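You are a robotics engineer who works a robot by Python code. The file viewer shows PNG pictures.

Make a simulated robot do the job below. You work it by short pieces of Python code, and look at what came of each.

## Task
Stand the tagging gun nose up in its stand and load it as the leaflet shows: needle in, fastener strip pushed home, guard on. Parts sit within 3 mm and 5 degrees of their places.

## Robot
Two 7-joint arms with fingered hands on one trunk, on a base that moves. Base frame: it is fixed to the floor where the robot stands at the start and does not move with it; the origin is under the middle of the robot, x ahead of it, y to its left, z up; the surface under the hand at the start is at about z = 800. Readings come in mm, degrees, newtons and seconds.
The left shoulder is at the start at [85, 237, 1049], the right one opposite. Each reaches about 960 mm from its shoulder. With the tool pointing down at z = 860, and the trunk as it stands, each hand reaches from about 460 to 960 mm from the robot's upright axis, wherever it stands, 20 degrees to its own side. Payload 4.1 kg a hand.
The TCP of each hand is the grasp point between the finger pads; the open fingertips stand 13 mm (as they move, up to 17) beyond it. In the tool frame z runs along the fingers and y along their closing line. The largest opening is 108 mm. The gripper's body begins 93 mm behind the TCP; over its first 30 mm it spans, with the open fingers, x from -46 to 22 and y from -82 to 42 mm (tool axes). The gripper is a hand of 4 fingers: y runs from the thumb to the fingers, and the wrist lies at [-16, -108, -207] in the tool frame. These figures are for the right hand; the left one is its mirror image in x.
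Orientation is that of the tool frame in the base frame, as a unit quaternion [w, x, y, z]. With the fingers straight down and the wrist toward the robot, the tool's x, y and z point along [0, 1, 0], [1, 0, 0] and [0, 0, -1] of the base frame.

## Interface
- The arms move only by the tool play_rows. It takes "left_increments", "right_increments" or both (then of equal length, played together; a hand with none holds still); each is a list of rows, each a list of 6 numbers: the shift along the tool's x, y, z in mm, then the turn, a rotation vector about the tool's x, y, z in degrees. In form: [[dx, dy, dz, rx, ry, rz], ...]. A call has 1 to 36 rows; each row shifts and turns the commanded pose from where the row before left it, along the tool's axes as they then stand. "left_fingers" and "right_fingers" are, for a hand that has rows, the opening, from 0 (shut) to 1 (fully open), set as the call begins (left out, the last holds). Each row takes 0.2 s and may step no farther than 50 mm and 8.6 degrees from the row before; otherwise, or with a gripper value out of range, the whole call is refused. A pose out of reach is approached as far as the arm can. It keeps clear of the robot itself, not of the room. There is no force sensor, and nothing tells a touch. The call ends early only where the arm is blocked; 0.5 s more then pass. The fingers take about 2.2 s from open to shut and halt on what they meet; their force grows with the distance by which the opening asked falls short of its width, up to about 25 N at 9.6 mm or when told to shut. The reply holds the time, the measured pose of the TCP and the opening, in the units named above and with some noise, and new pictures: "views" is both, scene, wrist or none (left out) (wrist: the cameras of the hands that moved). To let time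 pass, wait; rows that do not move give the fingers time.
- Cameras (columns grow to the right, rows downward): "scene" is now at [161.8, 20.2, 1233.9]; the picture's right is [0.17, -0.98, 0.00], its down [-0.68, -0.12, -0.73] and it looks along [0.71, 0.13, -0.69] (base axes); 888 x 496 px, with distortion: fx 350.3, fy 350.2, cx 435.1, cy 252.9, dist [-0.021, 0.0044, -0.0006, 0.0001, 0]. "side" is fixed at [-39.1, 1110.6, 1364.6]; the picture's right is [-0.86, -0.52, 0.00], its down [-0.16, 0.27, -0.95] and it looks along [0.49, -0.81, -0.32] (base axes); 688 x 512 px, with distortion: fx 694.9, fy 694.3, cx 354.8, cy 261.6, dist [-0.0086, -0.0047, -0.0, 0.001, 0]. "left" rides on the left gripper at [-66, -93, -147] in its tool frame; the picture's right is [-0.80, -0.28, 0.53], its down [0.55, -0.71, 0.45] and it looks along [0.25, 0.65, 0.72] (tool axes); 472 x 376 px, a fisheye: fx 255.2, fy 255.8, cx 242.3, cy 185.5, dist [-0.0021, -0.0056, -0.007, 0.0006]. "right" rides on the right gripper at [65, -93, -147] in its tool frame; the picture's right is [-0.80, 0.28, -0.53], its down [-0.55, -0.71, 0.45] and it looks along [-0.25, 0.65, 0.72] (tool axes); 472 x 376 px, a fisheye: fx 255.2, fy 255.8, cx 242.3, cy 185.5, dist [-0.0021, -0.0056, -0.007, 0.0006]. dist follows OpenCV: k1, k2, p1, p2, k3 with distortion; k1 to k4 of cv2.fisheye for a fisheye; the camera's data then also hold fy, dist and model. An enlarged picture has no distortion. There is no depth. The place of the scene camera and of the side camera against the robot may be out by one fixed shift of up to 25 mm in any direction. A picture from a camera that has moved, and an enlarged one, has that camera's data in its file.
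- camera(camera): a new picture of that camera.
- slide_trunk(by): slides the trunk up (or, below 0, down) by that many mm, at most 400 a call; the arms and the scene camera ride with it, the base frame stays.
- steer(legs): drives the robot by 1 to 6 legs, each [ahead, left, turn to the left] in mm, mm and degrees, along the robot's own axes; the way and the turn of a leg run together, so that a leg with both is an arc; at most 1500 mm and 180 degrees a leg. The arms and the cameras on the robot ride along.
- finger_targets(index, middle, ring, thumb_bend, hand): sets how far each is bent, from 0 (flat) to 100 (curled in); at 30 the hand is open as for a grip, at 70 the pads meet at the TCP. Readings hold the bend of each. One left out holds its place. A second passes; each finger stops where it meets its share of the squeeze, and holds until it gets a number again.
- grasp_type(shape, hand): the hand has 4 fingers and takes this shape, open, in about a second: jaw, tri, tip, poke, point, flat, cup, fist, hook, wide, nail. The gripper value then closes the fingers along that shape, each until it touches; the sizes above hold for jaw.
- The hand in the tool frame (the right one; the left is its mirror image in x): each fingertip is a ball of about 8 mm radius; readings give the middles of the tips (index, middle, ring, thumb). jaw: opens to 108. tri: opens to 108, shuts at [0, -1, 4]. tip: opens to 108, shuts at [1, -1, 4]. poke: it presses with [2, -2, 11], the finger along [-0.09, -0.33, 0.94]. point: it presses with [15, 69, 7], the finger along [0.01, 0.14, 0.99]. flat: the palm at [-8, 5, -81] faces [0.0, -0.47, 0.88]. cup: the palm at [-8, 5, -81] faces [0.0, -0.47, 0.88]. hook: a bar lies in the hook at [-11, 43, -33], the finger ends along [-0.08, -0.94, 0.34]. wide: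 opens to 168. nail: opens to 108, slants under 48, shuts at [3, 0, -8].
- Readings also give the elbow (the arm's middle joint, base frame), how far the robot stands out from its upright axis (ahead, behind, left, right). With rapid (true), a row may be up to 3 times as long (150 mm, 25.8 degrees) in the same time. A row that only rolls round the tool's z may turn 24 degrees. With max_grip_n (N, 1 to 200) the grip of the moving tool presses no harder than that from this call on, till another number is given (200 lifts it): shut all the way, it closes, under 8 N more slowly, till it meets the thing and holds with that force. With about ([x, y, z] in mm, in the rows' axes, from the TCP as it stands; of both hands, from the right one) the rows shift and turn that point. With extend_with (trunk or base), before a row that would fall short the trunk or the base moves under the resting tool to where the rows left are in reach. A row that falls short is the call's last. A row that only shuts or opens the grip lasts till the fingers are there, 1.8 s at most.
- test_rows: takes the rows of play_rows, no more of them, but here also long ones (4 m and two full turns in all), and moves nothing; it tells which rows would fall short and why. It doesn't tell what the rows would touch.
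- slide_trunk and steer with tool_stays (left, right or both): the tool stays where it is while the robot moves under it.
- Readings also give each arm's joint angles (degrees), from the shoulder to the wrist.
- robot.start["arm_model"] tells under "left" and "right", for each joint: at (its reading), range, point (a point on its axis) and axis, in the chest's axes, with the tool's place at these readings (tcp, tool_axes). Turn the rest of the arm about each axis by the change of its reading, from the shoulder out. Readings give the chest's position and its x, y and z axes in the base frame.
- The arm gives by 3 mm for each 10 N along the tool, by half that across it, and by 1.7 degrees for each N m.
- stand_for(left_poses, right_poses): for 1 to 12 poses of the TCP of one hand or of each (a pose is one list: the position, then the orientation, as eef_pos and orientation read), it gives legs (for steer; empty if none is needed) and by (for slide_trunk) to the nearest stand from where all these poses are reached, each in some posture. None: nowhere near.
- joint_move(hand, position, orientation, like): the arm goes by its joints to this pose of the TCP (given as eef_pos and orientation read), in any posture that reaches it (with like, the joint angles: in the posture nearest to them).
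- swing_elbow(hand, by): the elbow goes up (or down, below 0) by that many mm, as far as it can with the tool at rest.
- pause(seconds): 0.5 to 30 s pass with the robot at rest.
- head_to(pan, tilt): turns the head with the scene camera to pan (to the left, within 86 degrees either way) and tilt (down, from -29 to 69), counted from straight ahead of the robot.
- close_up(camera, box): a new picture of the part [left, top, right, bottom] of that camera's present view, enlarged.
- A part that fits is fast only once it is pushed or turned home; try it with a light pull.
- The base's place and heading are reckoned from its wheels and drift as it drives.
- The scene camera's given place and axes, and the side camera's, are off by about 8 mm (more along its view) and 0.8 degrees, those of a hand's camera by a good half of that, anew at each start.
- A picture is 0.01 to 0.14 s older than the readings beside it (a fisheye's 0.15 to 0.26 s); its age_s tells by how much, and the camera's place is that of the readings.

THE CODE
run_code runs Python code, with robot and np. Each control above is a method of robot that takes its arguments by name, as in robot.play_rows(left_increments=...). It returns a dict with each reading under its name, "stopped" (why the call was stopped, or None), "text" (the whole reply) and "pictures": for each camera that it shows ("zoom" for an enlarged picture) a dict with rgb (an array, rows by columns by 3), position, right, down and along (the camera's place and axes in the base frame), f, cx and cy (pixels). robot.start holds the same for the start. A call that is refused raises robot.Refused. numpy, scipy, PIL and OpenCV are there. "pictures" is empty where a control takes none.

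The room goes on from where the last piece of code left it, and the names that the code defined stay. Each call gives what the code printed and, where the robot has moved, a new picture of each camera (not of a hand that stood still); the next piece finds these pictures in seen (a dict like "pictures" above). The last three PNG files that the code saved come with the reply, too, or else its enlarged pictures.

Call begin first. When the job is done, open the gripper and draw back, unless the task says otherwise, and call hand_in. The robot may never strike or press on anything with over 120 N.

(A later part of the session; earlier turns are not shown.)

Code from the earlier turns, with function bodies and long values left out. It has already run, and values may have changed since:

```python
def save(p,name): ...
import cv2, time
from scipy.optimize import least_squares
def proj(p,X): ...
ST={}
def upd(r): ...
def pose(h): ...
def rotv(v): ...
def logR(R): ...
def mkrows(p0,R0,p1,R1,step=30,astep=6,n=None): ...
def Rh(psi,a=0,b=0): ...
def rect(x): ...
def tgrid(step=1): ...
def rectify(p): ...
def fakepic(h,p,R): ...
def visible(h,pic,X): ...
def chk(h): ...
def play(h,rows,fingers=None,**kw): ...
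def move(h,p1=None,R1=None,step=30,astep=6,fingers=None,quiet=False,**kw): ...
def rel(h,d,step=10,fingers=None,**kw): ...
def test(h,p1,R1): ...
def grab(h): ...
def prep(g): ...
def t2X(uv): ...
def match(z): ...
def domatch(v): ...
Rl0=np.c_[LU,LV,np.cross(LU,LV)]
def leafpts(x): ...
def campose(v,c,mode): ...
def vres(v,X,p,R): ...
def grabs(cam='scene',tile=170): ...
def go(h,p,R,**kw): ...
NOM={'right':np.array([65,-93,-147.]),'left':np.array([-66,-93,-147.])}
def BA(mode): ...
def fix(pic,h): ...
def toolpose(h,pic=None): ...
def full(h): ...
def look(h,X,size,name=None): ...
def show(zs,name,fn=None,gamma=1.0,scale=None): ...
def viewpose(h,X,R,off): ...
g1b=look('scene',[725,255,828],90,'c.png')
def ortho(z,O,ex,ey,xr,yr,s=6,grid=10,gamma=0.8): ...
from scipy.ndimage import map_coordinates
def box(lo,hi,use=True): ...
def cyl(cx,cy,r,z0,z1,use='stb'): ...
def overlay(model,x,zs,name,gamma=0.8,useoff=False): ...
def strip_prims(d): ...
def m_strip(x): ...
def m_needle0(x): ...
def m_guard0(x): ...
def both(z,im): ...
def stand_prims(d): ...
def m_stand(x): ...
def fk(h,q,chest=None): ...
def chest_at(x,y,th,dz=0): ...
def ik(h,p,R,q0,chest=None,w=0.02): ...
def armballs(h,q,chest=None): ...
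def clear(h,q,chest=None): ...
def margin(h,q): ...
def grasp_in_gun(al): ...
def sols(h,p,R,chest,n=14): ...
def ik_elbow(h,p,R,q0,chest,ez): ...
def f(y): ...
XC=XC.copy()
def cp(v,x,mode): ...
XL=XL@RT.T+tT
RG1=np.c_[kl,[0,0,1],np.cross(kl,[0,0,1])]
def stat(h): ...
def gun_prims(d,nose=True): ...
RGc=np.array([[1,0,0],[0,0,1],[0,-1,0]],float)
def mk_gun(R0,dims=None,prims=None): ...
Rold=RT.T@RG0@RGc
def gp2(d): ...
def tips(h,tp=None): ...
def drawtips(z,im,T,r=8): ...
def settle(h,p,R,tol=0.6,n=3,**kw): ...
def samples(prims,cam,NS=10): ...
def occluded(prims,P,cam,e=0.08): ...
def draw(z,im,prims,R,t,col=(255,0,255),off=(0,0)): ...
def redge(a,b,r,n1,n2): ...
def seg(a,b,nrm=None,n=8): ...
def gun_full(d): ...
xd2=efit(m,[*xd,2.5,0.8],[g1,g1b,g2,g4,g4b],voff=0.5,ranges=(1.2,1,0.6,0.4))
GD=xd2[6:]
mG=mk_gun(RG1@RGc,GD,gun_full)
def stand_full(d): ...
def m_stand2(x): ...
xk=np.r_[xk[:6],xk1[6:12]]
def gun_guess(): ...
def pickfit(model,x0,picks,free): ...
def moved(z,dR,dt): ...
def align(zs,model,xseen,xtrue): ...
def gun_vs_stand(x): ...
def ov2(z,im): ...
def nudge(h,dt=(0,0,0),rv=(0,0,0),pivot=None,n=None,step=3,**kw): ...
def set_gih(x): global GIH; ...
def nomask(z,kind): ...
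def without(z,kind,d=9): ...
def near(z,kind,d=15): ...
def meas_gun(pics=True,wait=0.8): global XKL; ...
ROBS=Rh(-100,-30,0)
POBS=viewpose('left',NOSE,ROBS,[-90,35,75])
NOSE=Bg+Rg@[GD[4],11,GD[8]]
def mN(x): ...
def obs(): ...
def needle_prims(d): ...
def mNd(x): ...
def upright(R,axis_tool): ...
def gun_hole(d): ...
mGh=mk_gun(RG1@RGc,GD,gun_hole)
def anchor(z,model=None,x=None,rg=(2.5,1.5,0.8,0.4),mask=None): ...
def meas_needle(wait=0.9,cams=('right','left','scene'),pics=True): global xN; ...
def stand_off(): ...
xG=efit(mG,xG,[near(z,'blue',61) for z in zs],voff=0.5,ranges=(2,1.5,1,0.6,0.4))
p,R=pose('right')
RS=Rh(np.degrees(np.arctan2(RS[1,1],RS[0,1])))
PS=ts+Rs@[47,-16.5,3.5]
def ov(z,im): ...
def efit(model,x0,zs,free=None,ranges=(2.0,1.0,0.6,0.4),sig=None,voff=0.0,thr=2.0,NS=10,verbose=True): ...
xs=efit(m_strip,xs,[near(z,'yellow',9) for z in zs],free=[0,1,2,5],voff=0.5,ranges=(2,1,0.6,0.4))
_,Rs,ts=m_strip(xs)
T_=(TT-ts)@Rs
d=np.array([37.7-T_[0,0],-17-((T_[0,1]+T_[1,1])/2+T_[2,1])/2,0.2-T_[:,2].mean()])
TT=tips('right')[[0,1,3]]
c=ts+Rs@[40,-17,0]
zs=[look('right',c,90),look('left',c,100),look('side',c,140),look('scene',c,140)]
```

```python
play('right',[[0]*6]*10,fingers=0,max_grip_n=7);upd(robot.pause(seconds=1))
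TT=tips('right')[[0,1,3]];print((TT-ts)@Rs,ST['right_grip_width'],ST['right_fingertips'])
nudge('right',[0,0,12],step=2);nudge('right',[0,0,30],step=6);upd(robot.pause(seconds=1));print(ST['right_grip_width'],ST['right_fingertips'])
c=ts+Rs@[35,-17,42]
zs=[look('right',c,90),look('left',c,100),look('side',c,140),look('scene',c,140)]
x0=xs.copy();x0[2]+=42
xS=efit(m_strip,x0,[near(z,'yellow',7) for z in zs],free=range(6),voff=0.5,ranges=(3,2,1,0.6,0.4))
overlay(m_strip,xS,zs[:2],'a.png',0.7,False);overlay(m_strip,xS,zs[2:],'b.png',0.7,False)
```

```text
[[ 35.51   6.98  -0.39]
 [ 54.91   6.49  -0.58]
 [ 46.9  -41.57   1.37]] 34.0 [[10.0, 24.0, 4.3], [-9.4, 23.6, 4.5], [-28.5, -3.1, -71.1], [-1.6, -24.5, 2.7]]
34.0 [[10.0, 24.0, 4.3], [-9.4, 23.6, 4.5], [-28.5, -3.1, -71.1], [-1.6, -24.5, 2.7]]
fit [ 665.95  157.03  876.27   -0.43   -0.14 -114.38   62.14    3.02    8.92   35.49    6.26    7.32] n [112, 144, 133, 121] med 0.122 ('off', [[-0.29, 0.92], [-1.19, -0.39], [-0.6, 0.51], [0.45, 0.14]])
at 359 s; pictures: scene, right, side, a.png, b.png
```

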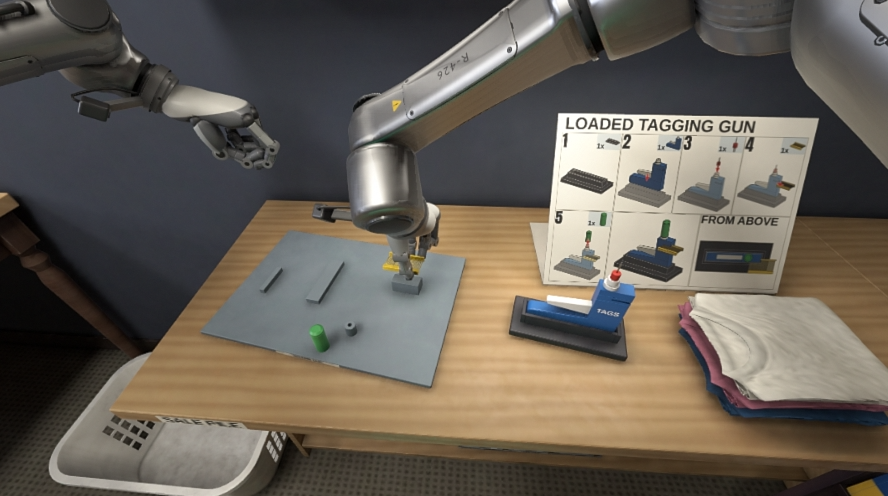

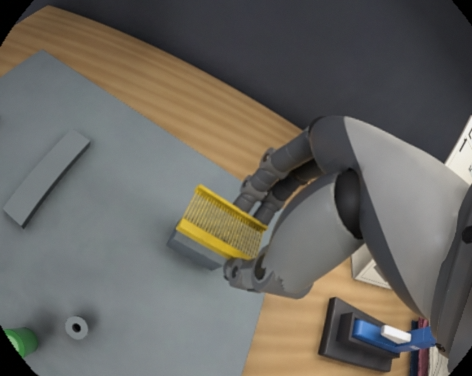

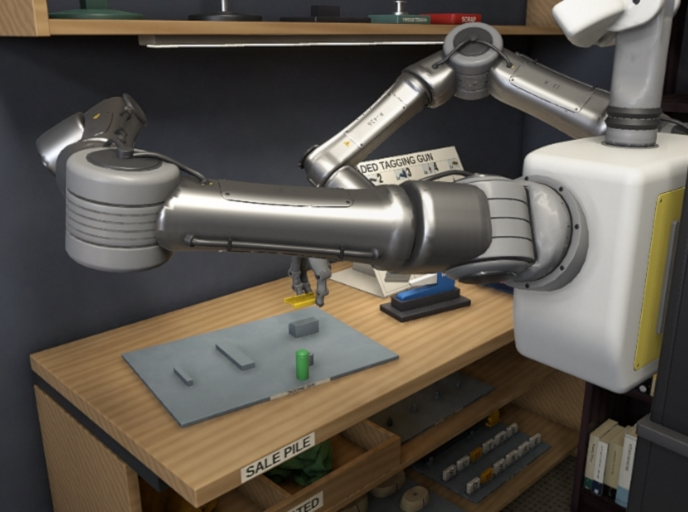

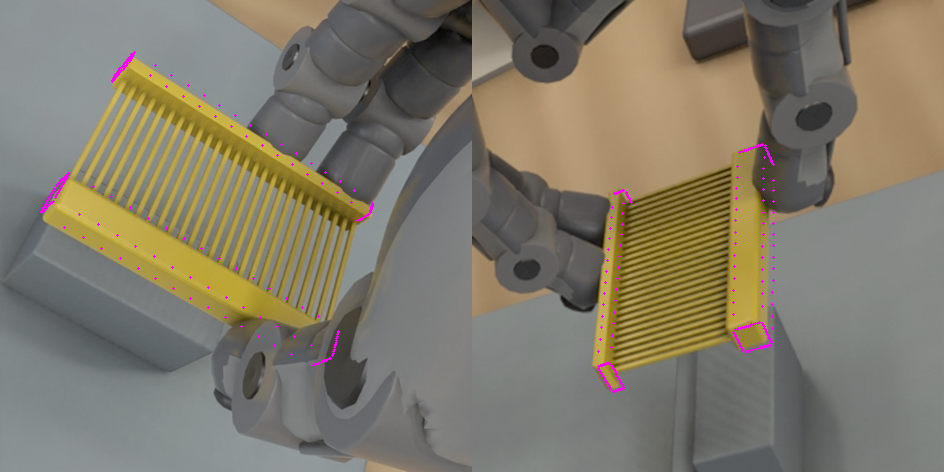

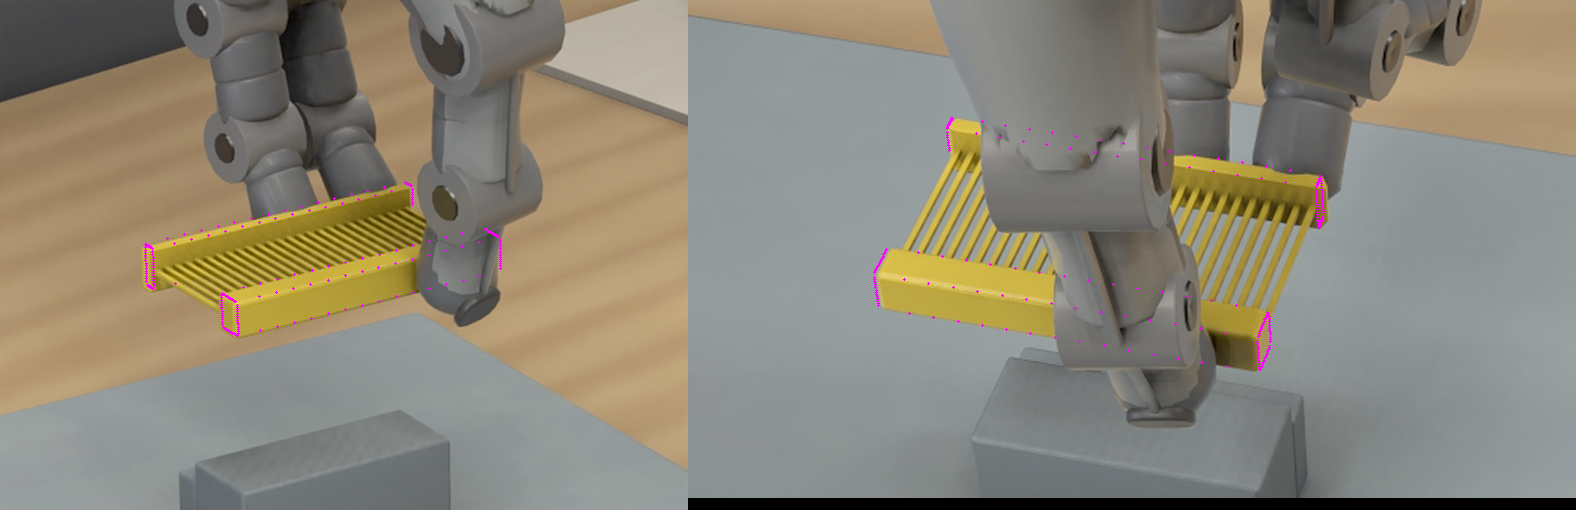

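```python
tp=toolpose('right',full('right'));_,R_,t_=m_strip(xS);SIH=(tp[1].T@(t_-tp[0]),tp[1].T@R_);print(SIH)
_,Rg,Bg=mG(xG)
def strip_tool(l,dy=0,dz=0):
    Rt=Rg@SIH[1].T;return Bg+Rg@[l,6.9+dy,-15.9+dz]-Rt@SIH[0],Rt
p,R=pose('right');go('right',p+[-30,-20,130],R,step=20)
P1,R1=strip_tool(75,0,0)
go('right',P1+[0,0,115],R1,step=20);stat('right')
go('right',P1+[0,0,15],R1,step=15);stat('right')
go('left',POBS+[20,150,30],ROBS);go('left',POBS+[0,0,0],ROBS,step=15);stat('left')
upd(robot.head_to(pan=-30,tilt=38));upd(robot.pause(seconds=1))
zb=look('right',Bg+Rg@[-8,8,-18],60);zb2,o=anchor(zb);print(o)
m=mk_gun(Rold,GD,gun_full);x1=efit(m,xd2[:6],[g1b],free=[0,1],ranges=(0.8,0.5,0.3));_,R_,t_=m(x1)
save(np.hstack([ortho(zb2,Bg,Rg[:,1],Rg[:,2],(-3,25),(-26,3),s=24,grid=2,gamma=0.5),ortho(g1b,t_,R_[:,1],R_[:,2],(-3,25),(-26,3),s=24,grid=2,gamma=0.6)]),'a.png')
overlay(mGh,xG,[zb2],'b.png',0.6)
```

```text
(array([47.33, 16.41,  3.33]), array([[-1.  ,  0.  , -0.  ],
       [ 0.  ,  1.  ,  0.01],
       [ 0.  ,  0.01, -1.  ]]))
right at [ 599.8  101.4 1011. ] err [-0.1  1.4  0.9] ang [ 0.06 -0.1  -0.  ] w 34.0 elbow [359.6, -129.0, 1382.0]
right at [ 400.7 -274.9 1019.1] err [-0.88 -0.24  0.89] ang [-0.34  0.04 -0.1 ] w 34.0 elbow [13.6, -401.8, 1301.9]
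right [ 132.   99. -123.  129. -103.   62. -114.] elbow [13.6, -401.8, 1301.9] {'table': 334, 'shelf': 180, 'wall': 425, 'book': 86}
right at [ 402.9 -275.   917. ] err [ 1.32 -0.34 -1.21] ang [ 0.23 -0.01 -0.09] w 34.0 elbow [61.5, -409.2, 1287.4]
right [ 115.   93. -122.  132. -121.   54.  -98.] elbow [61.5, -409.2, 1287.4] {'table': 234, 'shelf': 213, 'wall': 413, 'book': 90}
left at [ 611.8   52.1 1007.6] err [ 0.18 -2.33 -1.69] ang [-0.05 -0.27  0.09] w 0.0 elbow [545.8, 569.7, 1144.8]
left at [591.5 -95.5 978.1] err [-0.12  0.07 -1.19] ang [0.01 0.42 0.03] w 0.0 elbow [588.9, 434.7, 1150.0]
left [ 83.  47. -78. 110.  97. -16.  -7.] elbow [588.9, 434.7, 1150.0] {'table': 230, 'shelf': 159, 'wall': 227, 'book': 735}
[ 0.04 -0.63]
fit [729.97 232.06 839.95  -0.06   0.17  -0.17] n [154] med 0.032
at 378 s; pictures: scene, right, left, side, a.png, b.png
```

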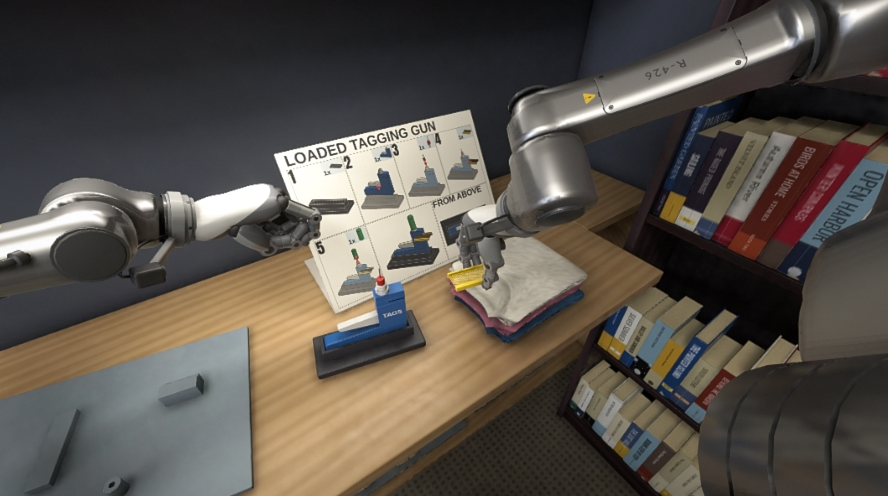

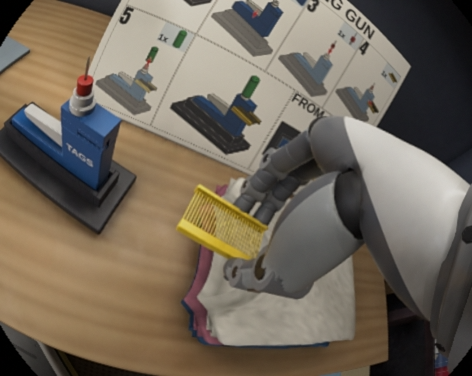

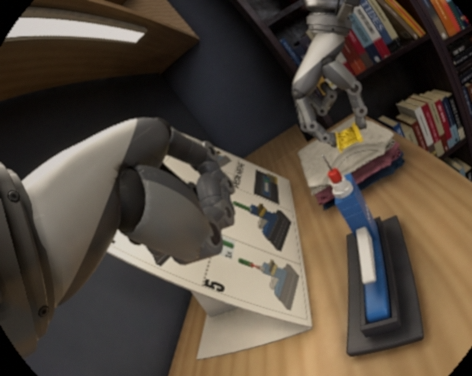

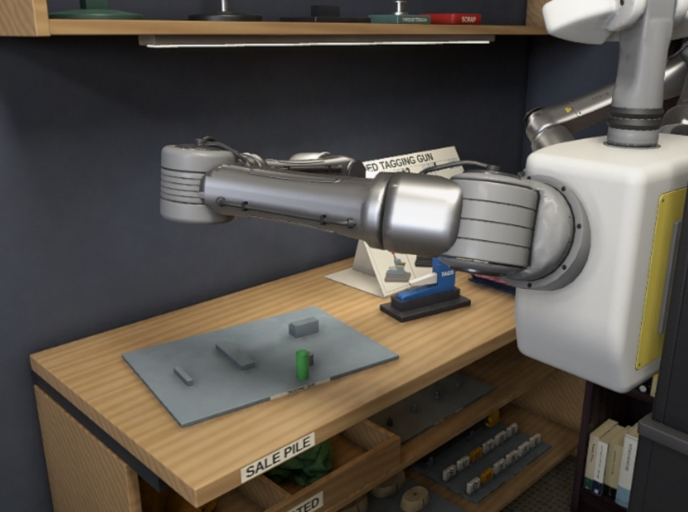

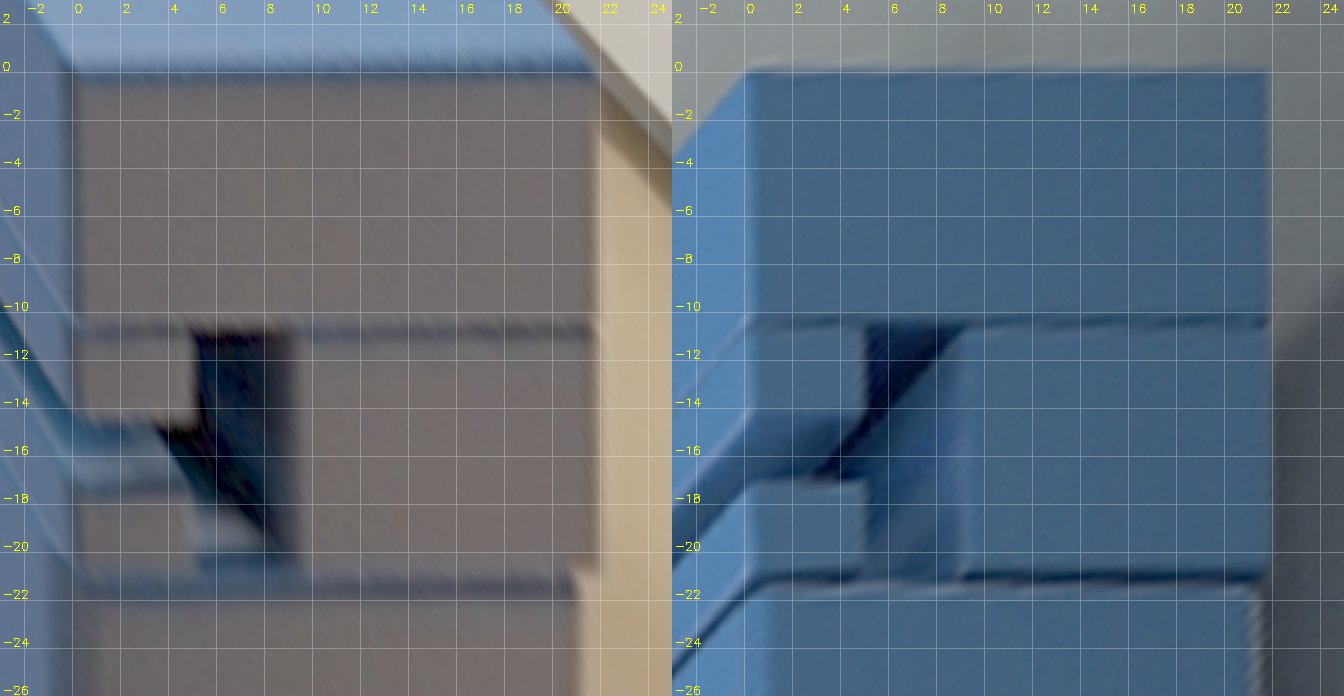

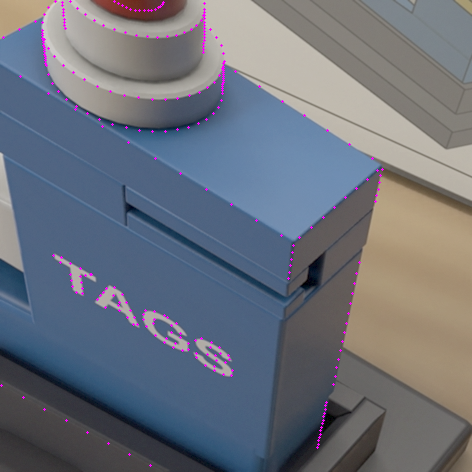

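```python
ENT=Bg+Rg@[0,7.05,-15.85]
LN=np.cross(XL[50]-XL[10],XL[100]-XL[10]);u_,s_,vt=np.linalg.svd(XL-XL.mean(0));LN=vt[2]*np.sign(vt[2][2]);LCn=XL.mean(0)
Lcorn=leafpts.__globals__['Cl0']+XC[:3]+np.array([[-210,150,0],[210,150,0],[210,-150,0],[-210,-150,0]])@(Rl0@rotv(XC[3:6])).T;print(Lcorn)
def leafdist(X):
    a=Lcorn[3];u=Lcorn[2]-a;v=Lcorn[0]-a;X=np.atleast_2d(X)
    su=np.clip((X-a)@u/(u@u),0,1);sv=np.clip((X-a)@v/(v@v),0,1);return np.linalg.norm(X-a-su[:,None]*u-sv[:,None]*v,axis=1)
fistbox=np.array([[x,y,z] for x in(-26,51) for y in(-56,44) for z in(-140,-70,-12)],float)
for psi,a,b,off in[(-135,-15,0,(-60,45,110)),(-150,-15,0,(-60,45,110)),(-150,-15,0,(-45,50,120)),(-140,-5,15,(-60,45,110)),(-130,-10,-15,(-50,45,120)),(-140,-10,-15,(-50,45,120))]:
    R=Rh(psi,a,b);P=viewpose('left',ENT,R,off);q,e=ik('left',P,R,np.array(ST['left_joint angles'],float));pic=fakepic('left',P,R)
    print(psi,a,b,'tcp',((P-ENT)@Rg).round(),'cam',((pic['position']-ENT)@Rg).round(),'uv',proj(pic,ENT)[0].round(),'leaf',leafdist(P+fistbox@R.T).min().round(),round(e,1),margin('left',q).min().round(),clear('left',q),test('left',P,R)[:20])
```

```text
[[ 750.04 -158.   1067.58]
 [ 646.72 -565.1  1068.35]
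 [ 501.11 -528.63  808.6 ]
 [ 604.43 -121.54  807.83]]
-135 -15 0 tcp [-51.  79.  95.] cam [-192.   55.  213.] uv [326. 204.] leaf 52.0 0.0 40.0 {'table': 249, 'shelf': 61, 'wall': 136, 'book': 604} every row is in reac
-150 -15 0 tcp [-28.  89.  95.] cam [-171.  103.  213.] uv [326. 204.] leaf 44.0 0.1 23.0 {'table': 259, 'shelf': 52, 'wall': 100, 'book': 546} every row is in reac
-150 -15 0 tcp [-43.  80. 103.] cam [-186.   94.  221.] uv [316. 211.] leaf 53.0 0.1 25.0 {'table': 258, 'shelf': 44, 'wall': 106, 'book': 565} every row is in reac
-140 -5 15 tcp [-40.  48. 118.] cam [-175.   -5.  234.] uv [326. 204.] leaf 104.0 0.0 49.0 {'table': 302, 'shelf': 68, 'wall': 220, 'book': 605} every row is in reac
-130 -10 -15 tcp [-43.  91.  94.] cam [-165.   92.  234.] uv [321. 212.] leaf 40.0 0.1 26.0 {'table': 263, 'shelf': 54, 'wall': 96, 'book': 554} every row is in reac
-140 -10 -15 tcp [-27.  97.  94.] cam [-147.  120.  234.] uv [321. 212.] leaf 35.0 12.3 12.0 {'table': 272, 'shelf': 49, 'wall': 94, 'book': 520} left hand would fall
at 378 s; pictures: scene, side
```

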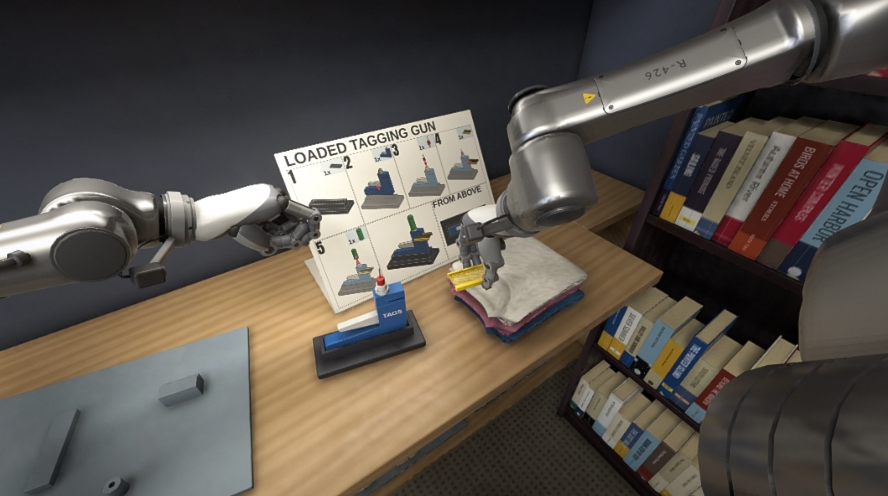

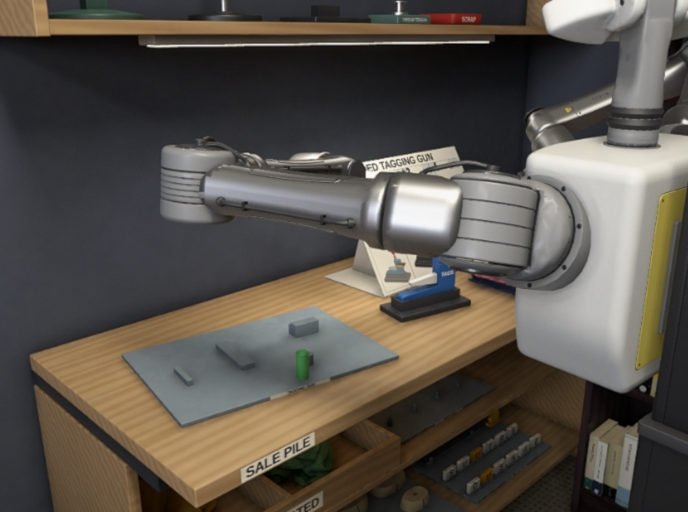

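```python
RO2=Rh(-135,-5,12);PO2=viewpose('left',ENT,RO2,(-60,70,125));pic=fakepic('left',PO2,RO2)
print('tcp',((PO2-ENT)@Rg).round(),'cam',((pic['position']-ENT)@Rg).round(),proj(pic,ENT),leafdist(PO2+fistbox@RO2.T).min())
go('left',PO2+[20,60,0],RO2,step=15,astep=4);go('left',PO2,RO2,step=15);stat('left');b=armballs('left',np.array(ST['left_joint angles']));print((leafdist(b[:,:3])-b[:,3]).min())
def strip_tool(l,dy=0,dz=0):
    Rt=Rg@SIH[1].T;return ENT+Rg@[l,dy,dz]-Rt@SIH[0],Rt
P1,R1=strip_tool(10);go('right',P1,R1,step=10);stat('right')
def strip2(d):
    L,tw,th,W,kw,kh,sb=d;pr=[box([0.8,-tw/2,-th/2],[L-0.8,tw/2,th/2],False),box([0,-W,-kh/2],[L,-W+kw,kh/2],False),box([0.5,-W+kw,-0.6],[L-0.5,-tw/2,0.6],False)]
    for y0,y1,hh in((-tw/2,tw/2,th),(-W,-W+kw,kh)):
        for y in(y0,y1):
            for z in(-hh/2,hh/2): pr.append(seg([2.5,y,z],[L-2.5,y,z],n=24))
    for x in(0,L):
        for z in(-kh/2,kh/2): pr.append(seg([x,-W+1,z],[x,-W+kw-1,z],n=4))
        for y in(-W,-W+kw): pr.append(seg([x,y,-kh/2+1],[x,y,kh/2-1],n=4))
    return pr
def mS(x): return strip2(x[6:]),rotv(x[3:6])@Rg0_,x[:3]
Rg0_=Rg.copy()
upd(robot.pause(seconds=1))
def strip_guess():
    tp=toolpose('right',full('right'));return np.r_[tp[0]+tp[1]@SIH[0],logR(tp[1]@SIH[1]@Rg0_.T)]
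c=ENT+Rg@[12,-8,0]
zs=[look('right',c,95),look('left',c,95),look('scene',c,170)]
show(zs[:2],'a.png',None,0.7);show(zs[2:],'b.png',None,0.7)
```

```text
tcp [-68.  55. 128.] cam [-196.   -3.  250.] [[320.14 193.25]] 97.27296629232558
left at [ 574.4  -77.5 1026.8] err [ 1.04  1.75 -1.52] ang [-0.1  -0.2   0.25] w 0.0 elbow [587.6, 372.3, 1200.9]
left at [ 554.  -140.8 1029.9] err [ 0.64 -1.55  1.58] ang [0.4  0.07 0.03] w 0.0 elbow [579.7, 310.9, 1203.9]
left [ 95.  31. -67.  92. 116. -57. -44.] elbow [579.7, 310.9, 1203.9] {'table': 312, 'shelf': 49, 'wall': 213, 'book': 624}
188.12709902092666
right at [ 432.6 -217.8  902.8] err [ 1.02 -0.81 -0.56] ang [ 0.19 -0.17 -0.09] w 32.4 elbow [157.2, -388.7, 1303.7]
right [ 112.   79. -117.  133. -124.   59.  -82.] elbow [157.2, -388.7, 1303.7] {'table': 220, 'shelf': 206, 'wall': 393, 'book': 130}
at 386 s; pictures: scene, right, left, side, a.png, b.png
```

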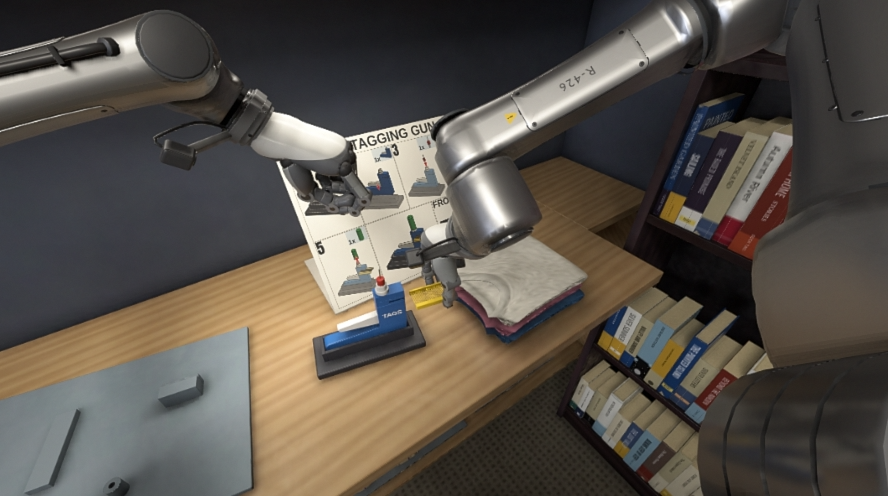

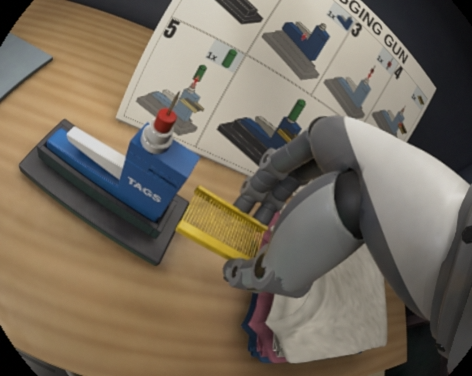

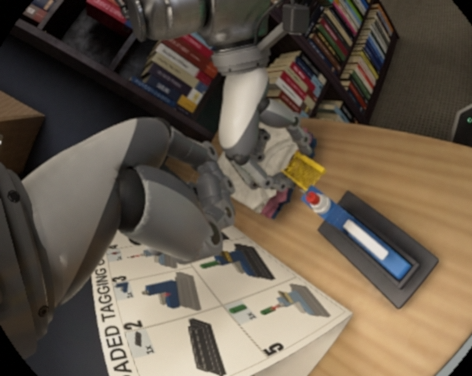

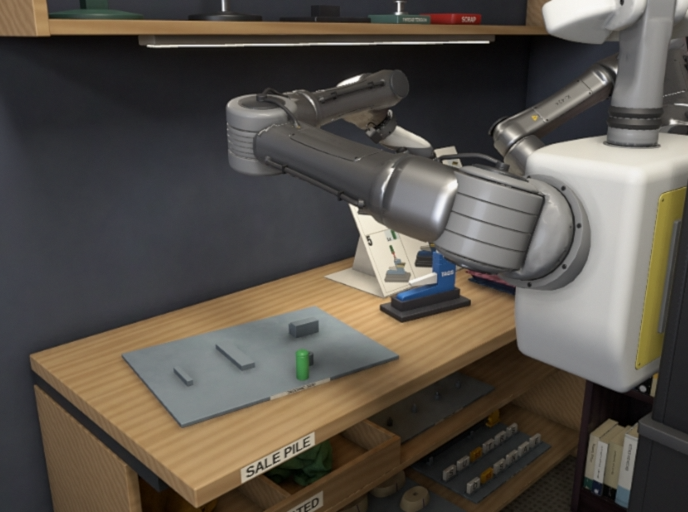

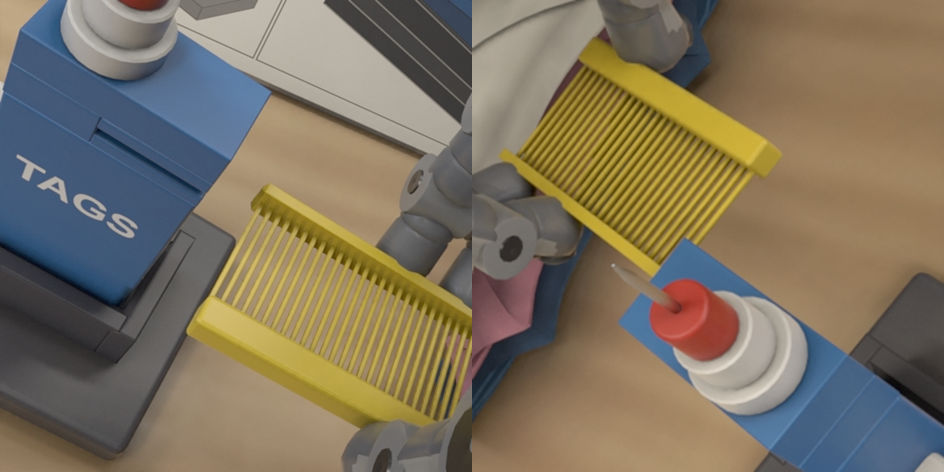

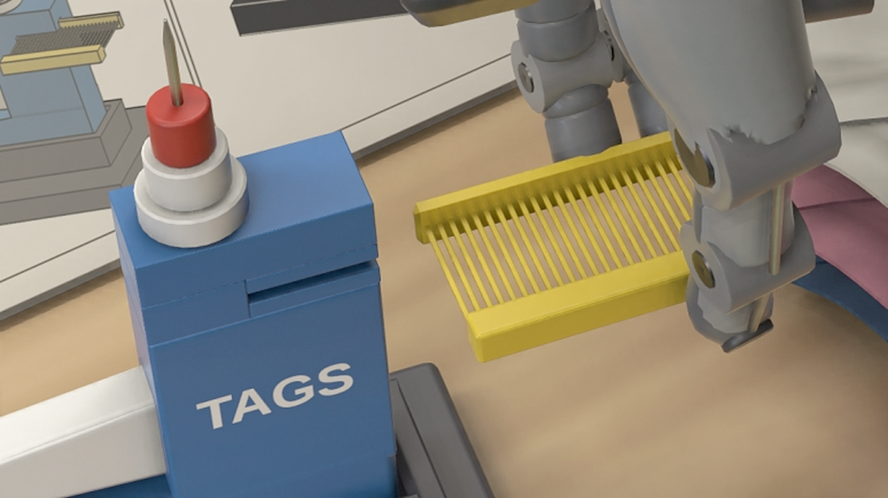

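```python
def gun_slot(d):
    f=[0,-1,0];return gun_full(d)+[cyl(d[4],11,5.95,d[8],d[8]+10.6,'s'),seg([-25,0,-14.4],[-1,0,-14.4],f),seg([-25,0,-17.2],[-1,0,-17.2],f)]
mGs=mk_gun(RG1@RGc,GD,gun_slot)
SD=np.array([62.1,3.0,8.9,35.5,6.3,7.3,1.0])
def meas_strip(wait=0.9,cams=('right','left','scene'),pics=True,dims=False,zs=None):
    global xS,xG,SD,ENT,Rg,Bg,ZS
    if wait: upd(robot.pause(seconds=wait))
    g=strip_guess();c=ENT+Rg@[max(2,((g[:3]-ENT)@Rg)[0]*0.5+7),-8,0]
    if zs is None: zs=[look(h,c,95 if h in NOM else 150) for h in cams]
    zb=[near(z,'blue',41) for z in zs]
    for z,q in zip(zs,zb): q['mask']=q['mask']*without(z,'yellow',7)['mask']
    xG=efit(mGs,xG,zb,voff=1.0,ranges=(2,1.2,0.7,0.4),sig=[1,1,.5,.5,.5,.3],verbose=False);_,Rg,Bg=mGs(xG);ENT=Bg+Rg@[0,7.05,-15.85]
    za=[];os_=[]
    for z,q in zip(zs,zb):
        a,o=anchor(z,mGs,xG,mask=q);za.append(a);os_.append(o)
    g[:3]-=os_[0][0]*za[0]['right']+os_[0][1]*za[0]['down']
    xS=efit(mS,np.r_[g,SD],[near(z,'yellow',5) for z in za],free=range(12) if dims else range(6),ranges=(2,1.2,0.7,0.4,0.3),sig=[2,2,2,2,2,2]+[0.3]*7)
    if dims: SD=xS[6:]
    _,R,t=mS(xS);e=(t-ENT)@Rg;rv=logR(Rg.T@R);ZS=za
    print('gun',xG,'offs',np.round(os_,2).tolist());print('lead end (l,y,z)',e,'roll,pitch,yaw',rv,'tips',[ST['right_fingertips'][i] for i in(0,1,3)])
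    def ov(z,im): draw(z,im,*mS(xS));draw(z,im,*mGs(xG),col=(0,255,0))
    if pics: show(za[:2],'a.png',ov,0.7);show(za[2:],'b.png',ov,0.7)
    return e,rv
e,rv=meas_strip(0,dims=True,zs=zs)
```

```text
fit [ 469.76 -184.5   898.22   -1.33   -0.34   -0.07   62.06    2.83    8.83   35.75    6.51    7.22    1.  ] n [113, 131, 110] med 0.053 
gun [ 466.47 -170.42  916.12    0.14    0.26   -0.05] offs [[-0.87, 0.05], [-1.1, -0.23], [-0.67, 0.26]]
lead end (l,y,z) [10.98  2.45 -2.  ] roll,pitch,yaw [ 0.93 -0.94  0.03] tips [[9.0, 23.1, 3.7], [-9.1, 23.3, 3.6], [-2.0, -26.0, 2.6]]
at 386 s; pictures: a.png, b.png
```

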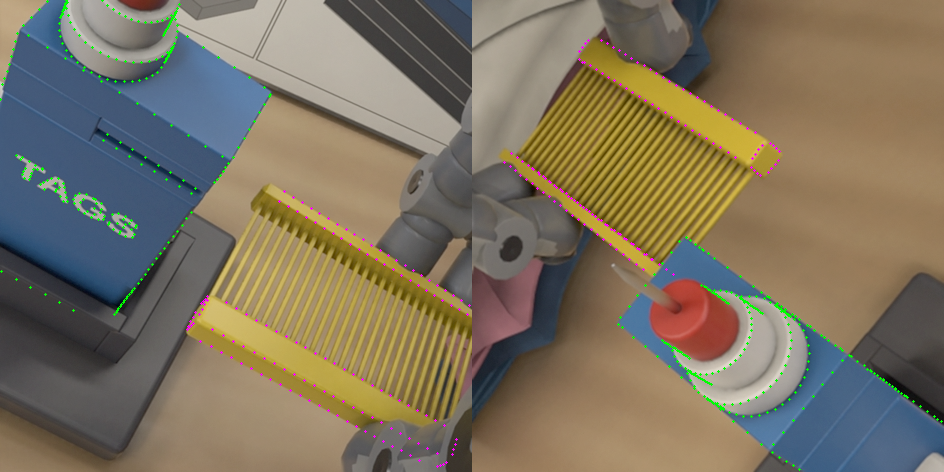

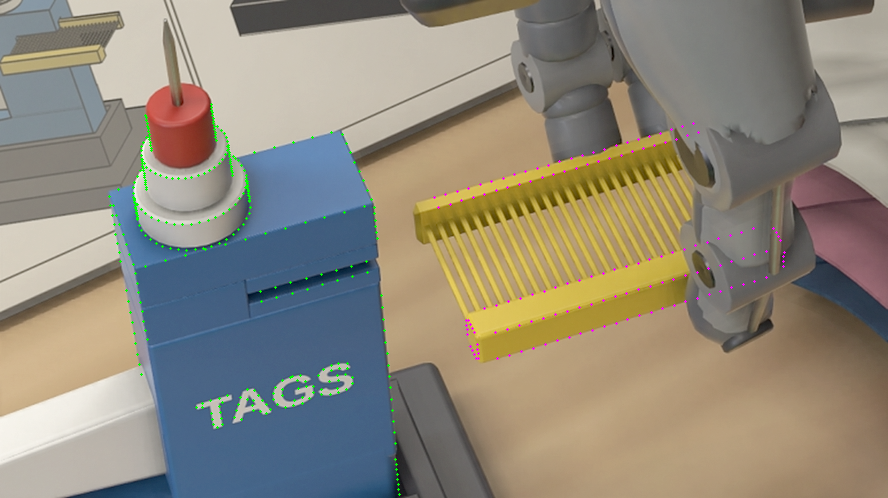

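```python
def set_sih():
    global SIH
    raw=fix(full('right'),'right');tp=raw['tool'];sh=raw['position']-ZS[0]['position'];_,R,t=mS(xS);SIH=(tp[1].T@(t+sh-tp[0]),tp[1].T@R)
set_sih();print(SIH[0])
nudge('right',Rg@[4.5-e[0],-e[1],-e[2]],-Rg@rv,mS(xS)[2],step=3)
e,rv=meas_strip(pics=False);set_sih();print(SIH[0])
for i in range(4):
    if abs(e[1])<0.3 and abs(e[2])<0.35 and e[0]<3.2: break
    d=np.array([max(2.2-e[0],-2.5),-e[1]*0.85,-e[2]*0.85]);print('step',d)
    nudge('right',Rg@d,step=3);e,rv=meas_strip(pics=False)
e,rv=meas_strip(0)
```

```text
[46.26 15.82  5.62]
fit [ 470.24 -176.97  901.6     0.18    0.07    0.43   62.06    2.83    8.83   35.75    6.51    7.22    1.  ] n [113, 127, 110] med 0.057 
gun [ 466.69 -170.78  916.15    0.11    0.22   -0.09] offs [[-0.1, -0.35], [-0.56, -0.37], [-0.77, 0.55]]
lead end (l,y,z) [ 3.85 -0.98  1.32] roll,pitch,yaw [-0.18  0.21  0.58] tips [[9.0, 23.1, 3.7], [-10.1, 24.4, 3.8], [-2.0, -26.0, 2.6]]
[46.37 15.62  5.24]
step [-1.65  0.83 -1.13]
fit [ 471.35 -175.39  900.3     0.42    0.08    0.53   62.06    2.83    8.83   35.75    6.51    7.22    1.  ] n [115, 125, 108] med 0.044 
gun [ 466.74 -170.48  916.05    0.09    0.21   -0.13] offs [[-0.85, -0.03], [-0.93, -0.48], [-0.53, 0.41]]
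lead end (l,y,z) [ 2.22 -0.63  0.13] roll,pitch,yaw [-0.32  0.44  0.72] tips [[9.0, 23.1, 3.7], [-10.1, 24.4, 3.8], [-2.0, -26.0, 2.6]]
step [-0.02  0.54 -0.11]
fit [ 471.69 -175.89  900.27    0.27    0.2     0.42   62.06    2.83    8.83   35.75    6.51    7.22    1.  ] n [116, 102, 108] med 0.036 
gun [ 466.67 -170.39  916.11    0.1     0.22   -0.14] offs [[-0.64, 0.07], [-0.99, -0.4], [-0.51, 0.35]]
lead end (l,y,z) [2.55 0.01 0.05] roll,pitch,yaw [-0.34  0.24  0.62] tips [[9.0, 23.1, 3.7], [-10.1, 24.4, 3.8], [-2.0, -26.0, 2.6]]
fit [ 471.69 -175.93  900.25    0.3     0.21    0.43   62.06    2.83    8.83   35.75    6.51    7.22    1.  ] n [115, 107, 109] med 0.04 
gun [ 466.66 -170.45  916.07    0.11    0.22   -0.13] offs [[-0.73, 0.02], [-0.96, -0.4], [-0.56, 0.36]]
lead end (l,y,z) [2.53 0.01 0.06] roll,pitch,yaw [-0.36  0.26  0.63] tips [[9.0, 23.1, 3.7], [-10.1, 24.4, 3.8], [-2.0, -26.0, 2.6]]
at 390 s; pictures: scene, right, side, a.png, b.png
```

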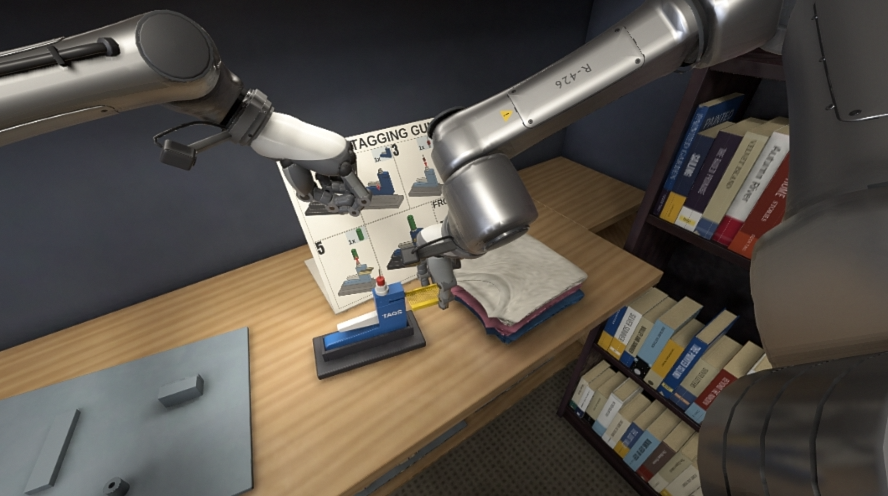

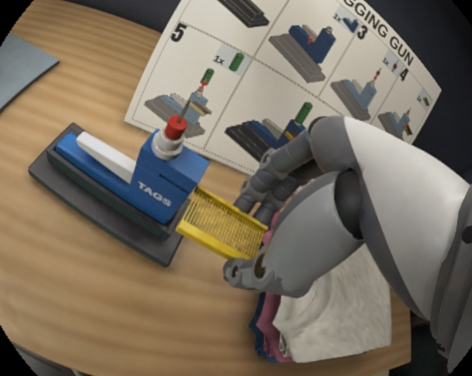

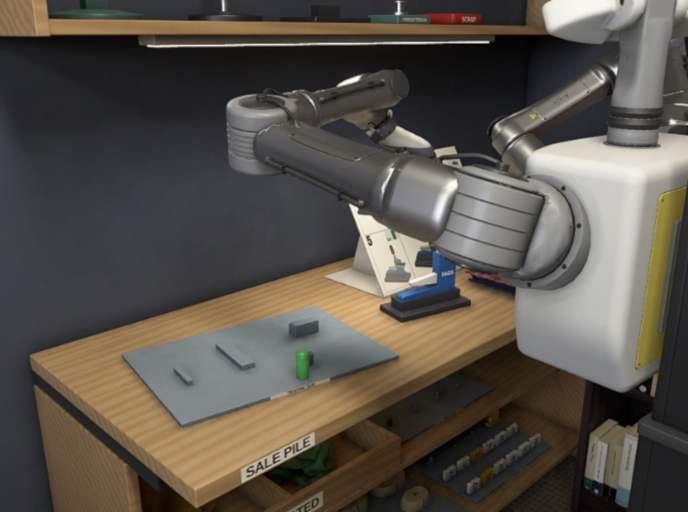

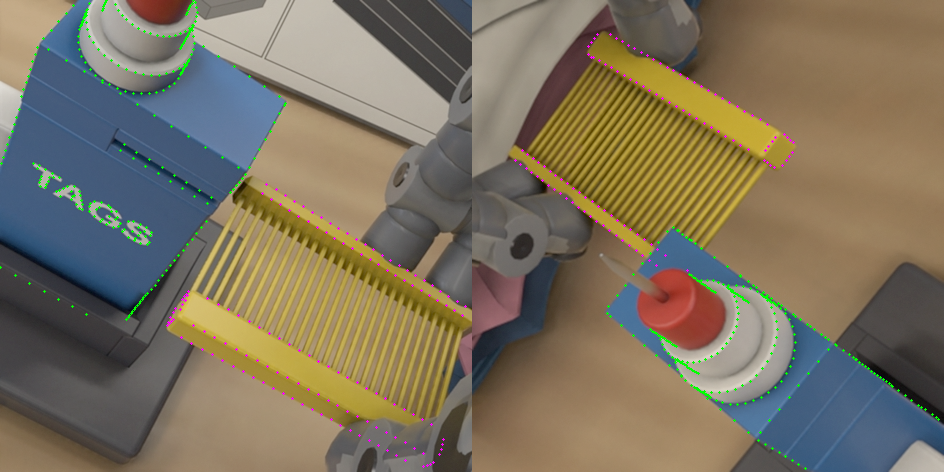

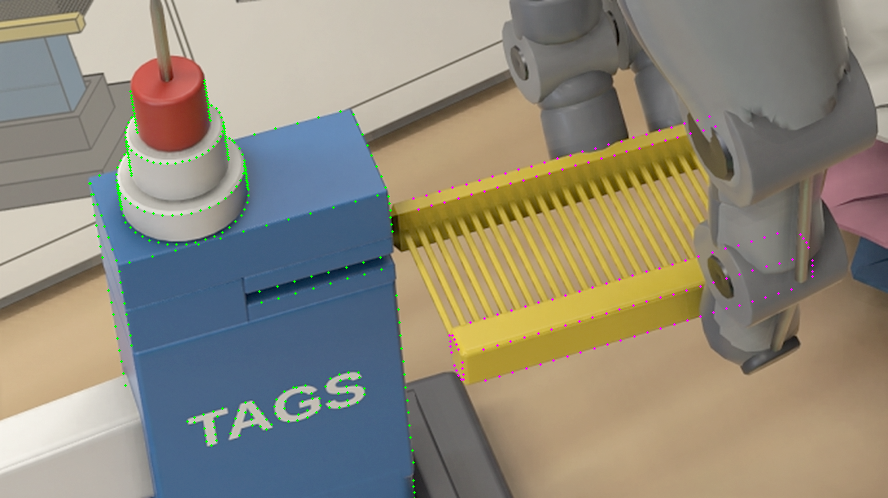

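```python
nudge('right',Rg@[-6,0,0],step=1.0)
e,rv=meas_strip()
```

```text
fit [ 474.96 -170.16  901.25    0.28    0.12    0.36   62.06    2.83    8.83   35.75    6.51    7.22    1.  ] n [113, 95, 105] med 0.044 
gun [ 466.75 -170.38  916.44    0.11    0.24   -0.11] offs [[-0.4, -0.51], [-0.98, -0.34], [-0.36, 0.52]]
lead end (l,y,z) [-4.   0.2  0.7] roll,pitch,yaw [-0.26  0.29  0.54] tips [[9.0, 23.1, 3.7], [-10.1, 24.4, 3.8], [-2.0, -26.0, 2.6]]
at 393 s; pictures: scene, right, side, a.png, b.png
```

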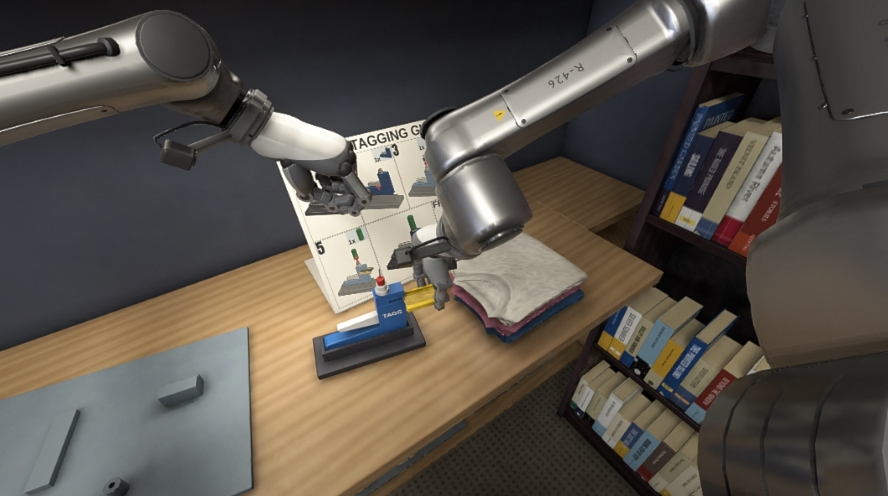

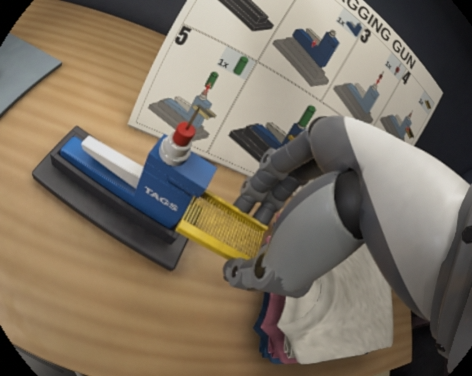

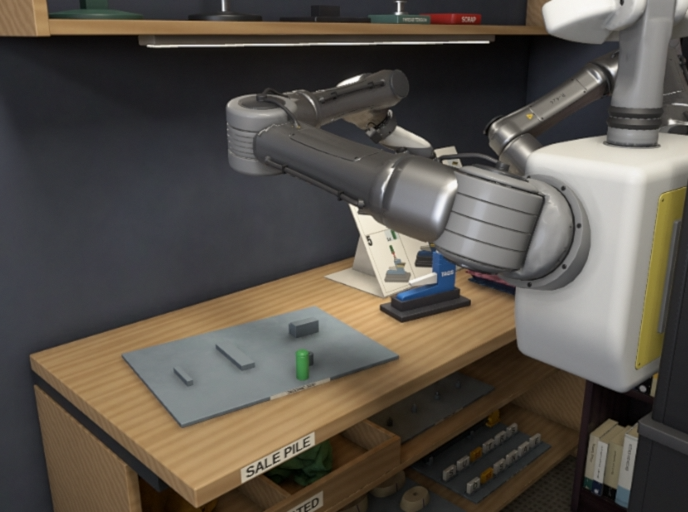

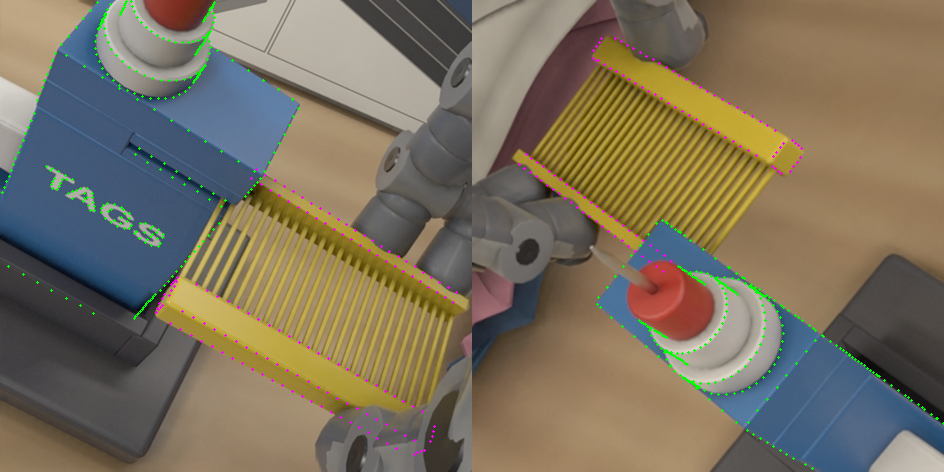

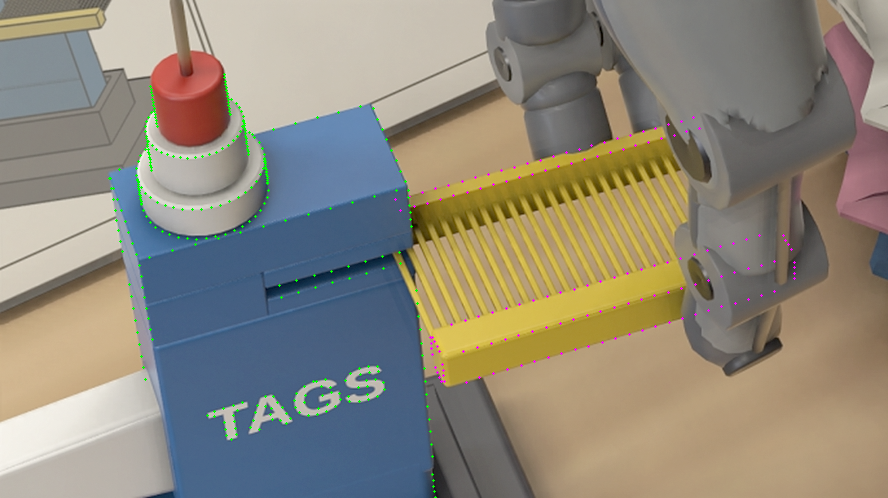

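```python
G0=xG.copy()
for i in range(3):
    l0=e[0]
    nudge('right',Rg@[-6,-0.7*e[1],-0.7*e[2]],-0.6*(Rg@rv),mS(xS)[2],step=1.2)
    e,rv=meas_strip(pics=False);print('gun moved',(xG[:3]-G0[:3])@Rg,xG[3:]-G0[3:])
    if e[0]>l0-4 or np.linalg.norm(xG[:3]-G0[:3])>1.5: break
e,rv=meas_strip(0)
```

```text
fit [ 476.95 -164.61  900.23    0.3    -0.08    0.01   62.06    2.83    8.83   35.75    6.51    7.22    1.  ] n [100, 94, 89] med 0.055 
gun [ 466.45 -170.86  916.2     0.07    0.15   -0.17] offs [[-0.57, 0.43], [-0.55, -0.06], [-0.95, 0.42]]
lead end (l,y,z) [-10.4   -0.58  -0.1 ] roll,pitch,yaw [-0.18  0.4   0.24] tips [[9.0, 23.1, 3.7], [-10.1, 24.4, 3.8], [-2.0, -26.0, 2.6]]
gun moved [ 0.56 -0.04 -0.24] [-0.04 -0.08 -0.06]
fit [ 479.36 -159.33  900.37    0.07    0.06    0.02   62.06    2.83    8.83   35.75    6.51    7.22    1.  ] n [95, 90, 84] med 0.053 
gun [ 466.22 -170.46  916.09    0.      0.12   -0.19] offs [[-0.69, 0.71], [-1.01, -0.17], [-0.72, 0.22]]
lead end (l,y,z) [-15.96  -0.54   0.15] roll,pitch,yaw [-0.26  0.18  0.28] tips [[9.0, 23.1, 3.7], [-10.1, 24.4, 3.8], [-2.0, -26.0, 2.6]]
gun moved [ 0.31 -0.43 -0.35] [-0.11 -0.11 -0.08]
fit [ 483.17 -155.1   901.25    1.86    0.06   -0.55   62.06    2.83    8.83   35.75    6.51    7.22    1.  ] n [92, 84, 78] med 0.062 
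gun [ 466.57 -171.06  916.43    0.24    0.37   -0.08] offs [[0.13, -0.04], [-0.72, 0.33], [-1.12, 0.43]]
lead end (l,y,z) [-21.81   0.43   0.72] roll,pitch,yaw [-0.75  1.67 -0.4 ] tips [[9.9, 23.4, 3.5], [-9.8, 23.9, 4.7], [-1.3, -25.0, 3.8]]
gun moved [ 0.68  0.15 -0.01] [0.13 0.13 0.04]
fit [ 483.28 -155.22  901.36    1.86    0.1    -0.56   62.06    2.83    8.83   35.75    6.51    7.22    1.  ] n [90, 84, 79] med 0.064 
gun [ 466.7  -171.19  916.56    0.22    0.36   -0.02] offs [[-0.04, 0.09], [-0.53, 0.28], [-1.1, 0.62]]
lead end (l,y,z) [-21.8    0.42   0.7 ] roll,pitch,yaw [-0.81  1.66 -0.47] tips [[9.9, 23.4, 3.5], [-9.8, 23.9, 4.7], [-1.3, -25.0, 3.8]]
at 400 s; pictures: scene, right, side, a.png, b.png
```

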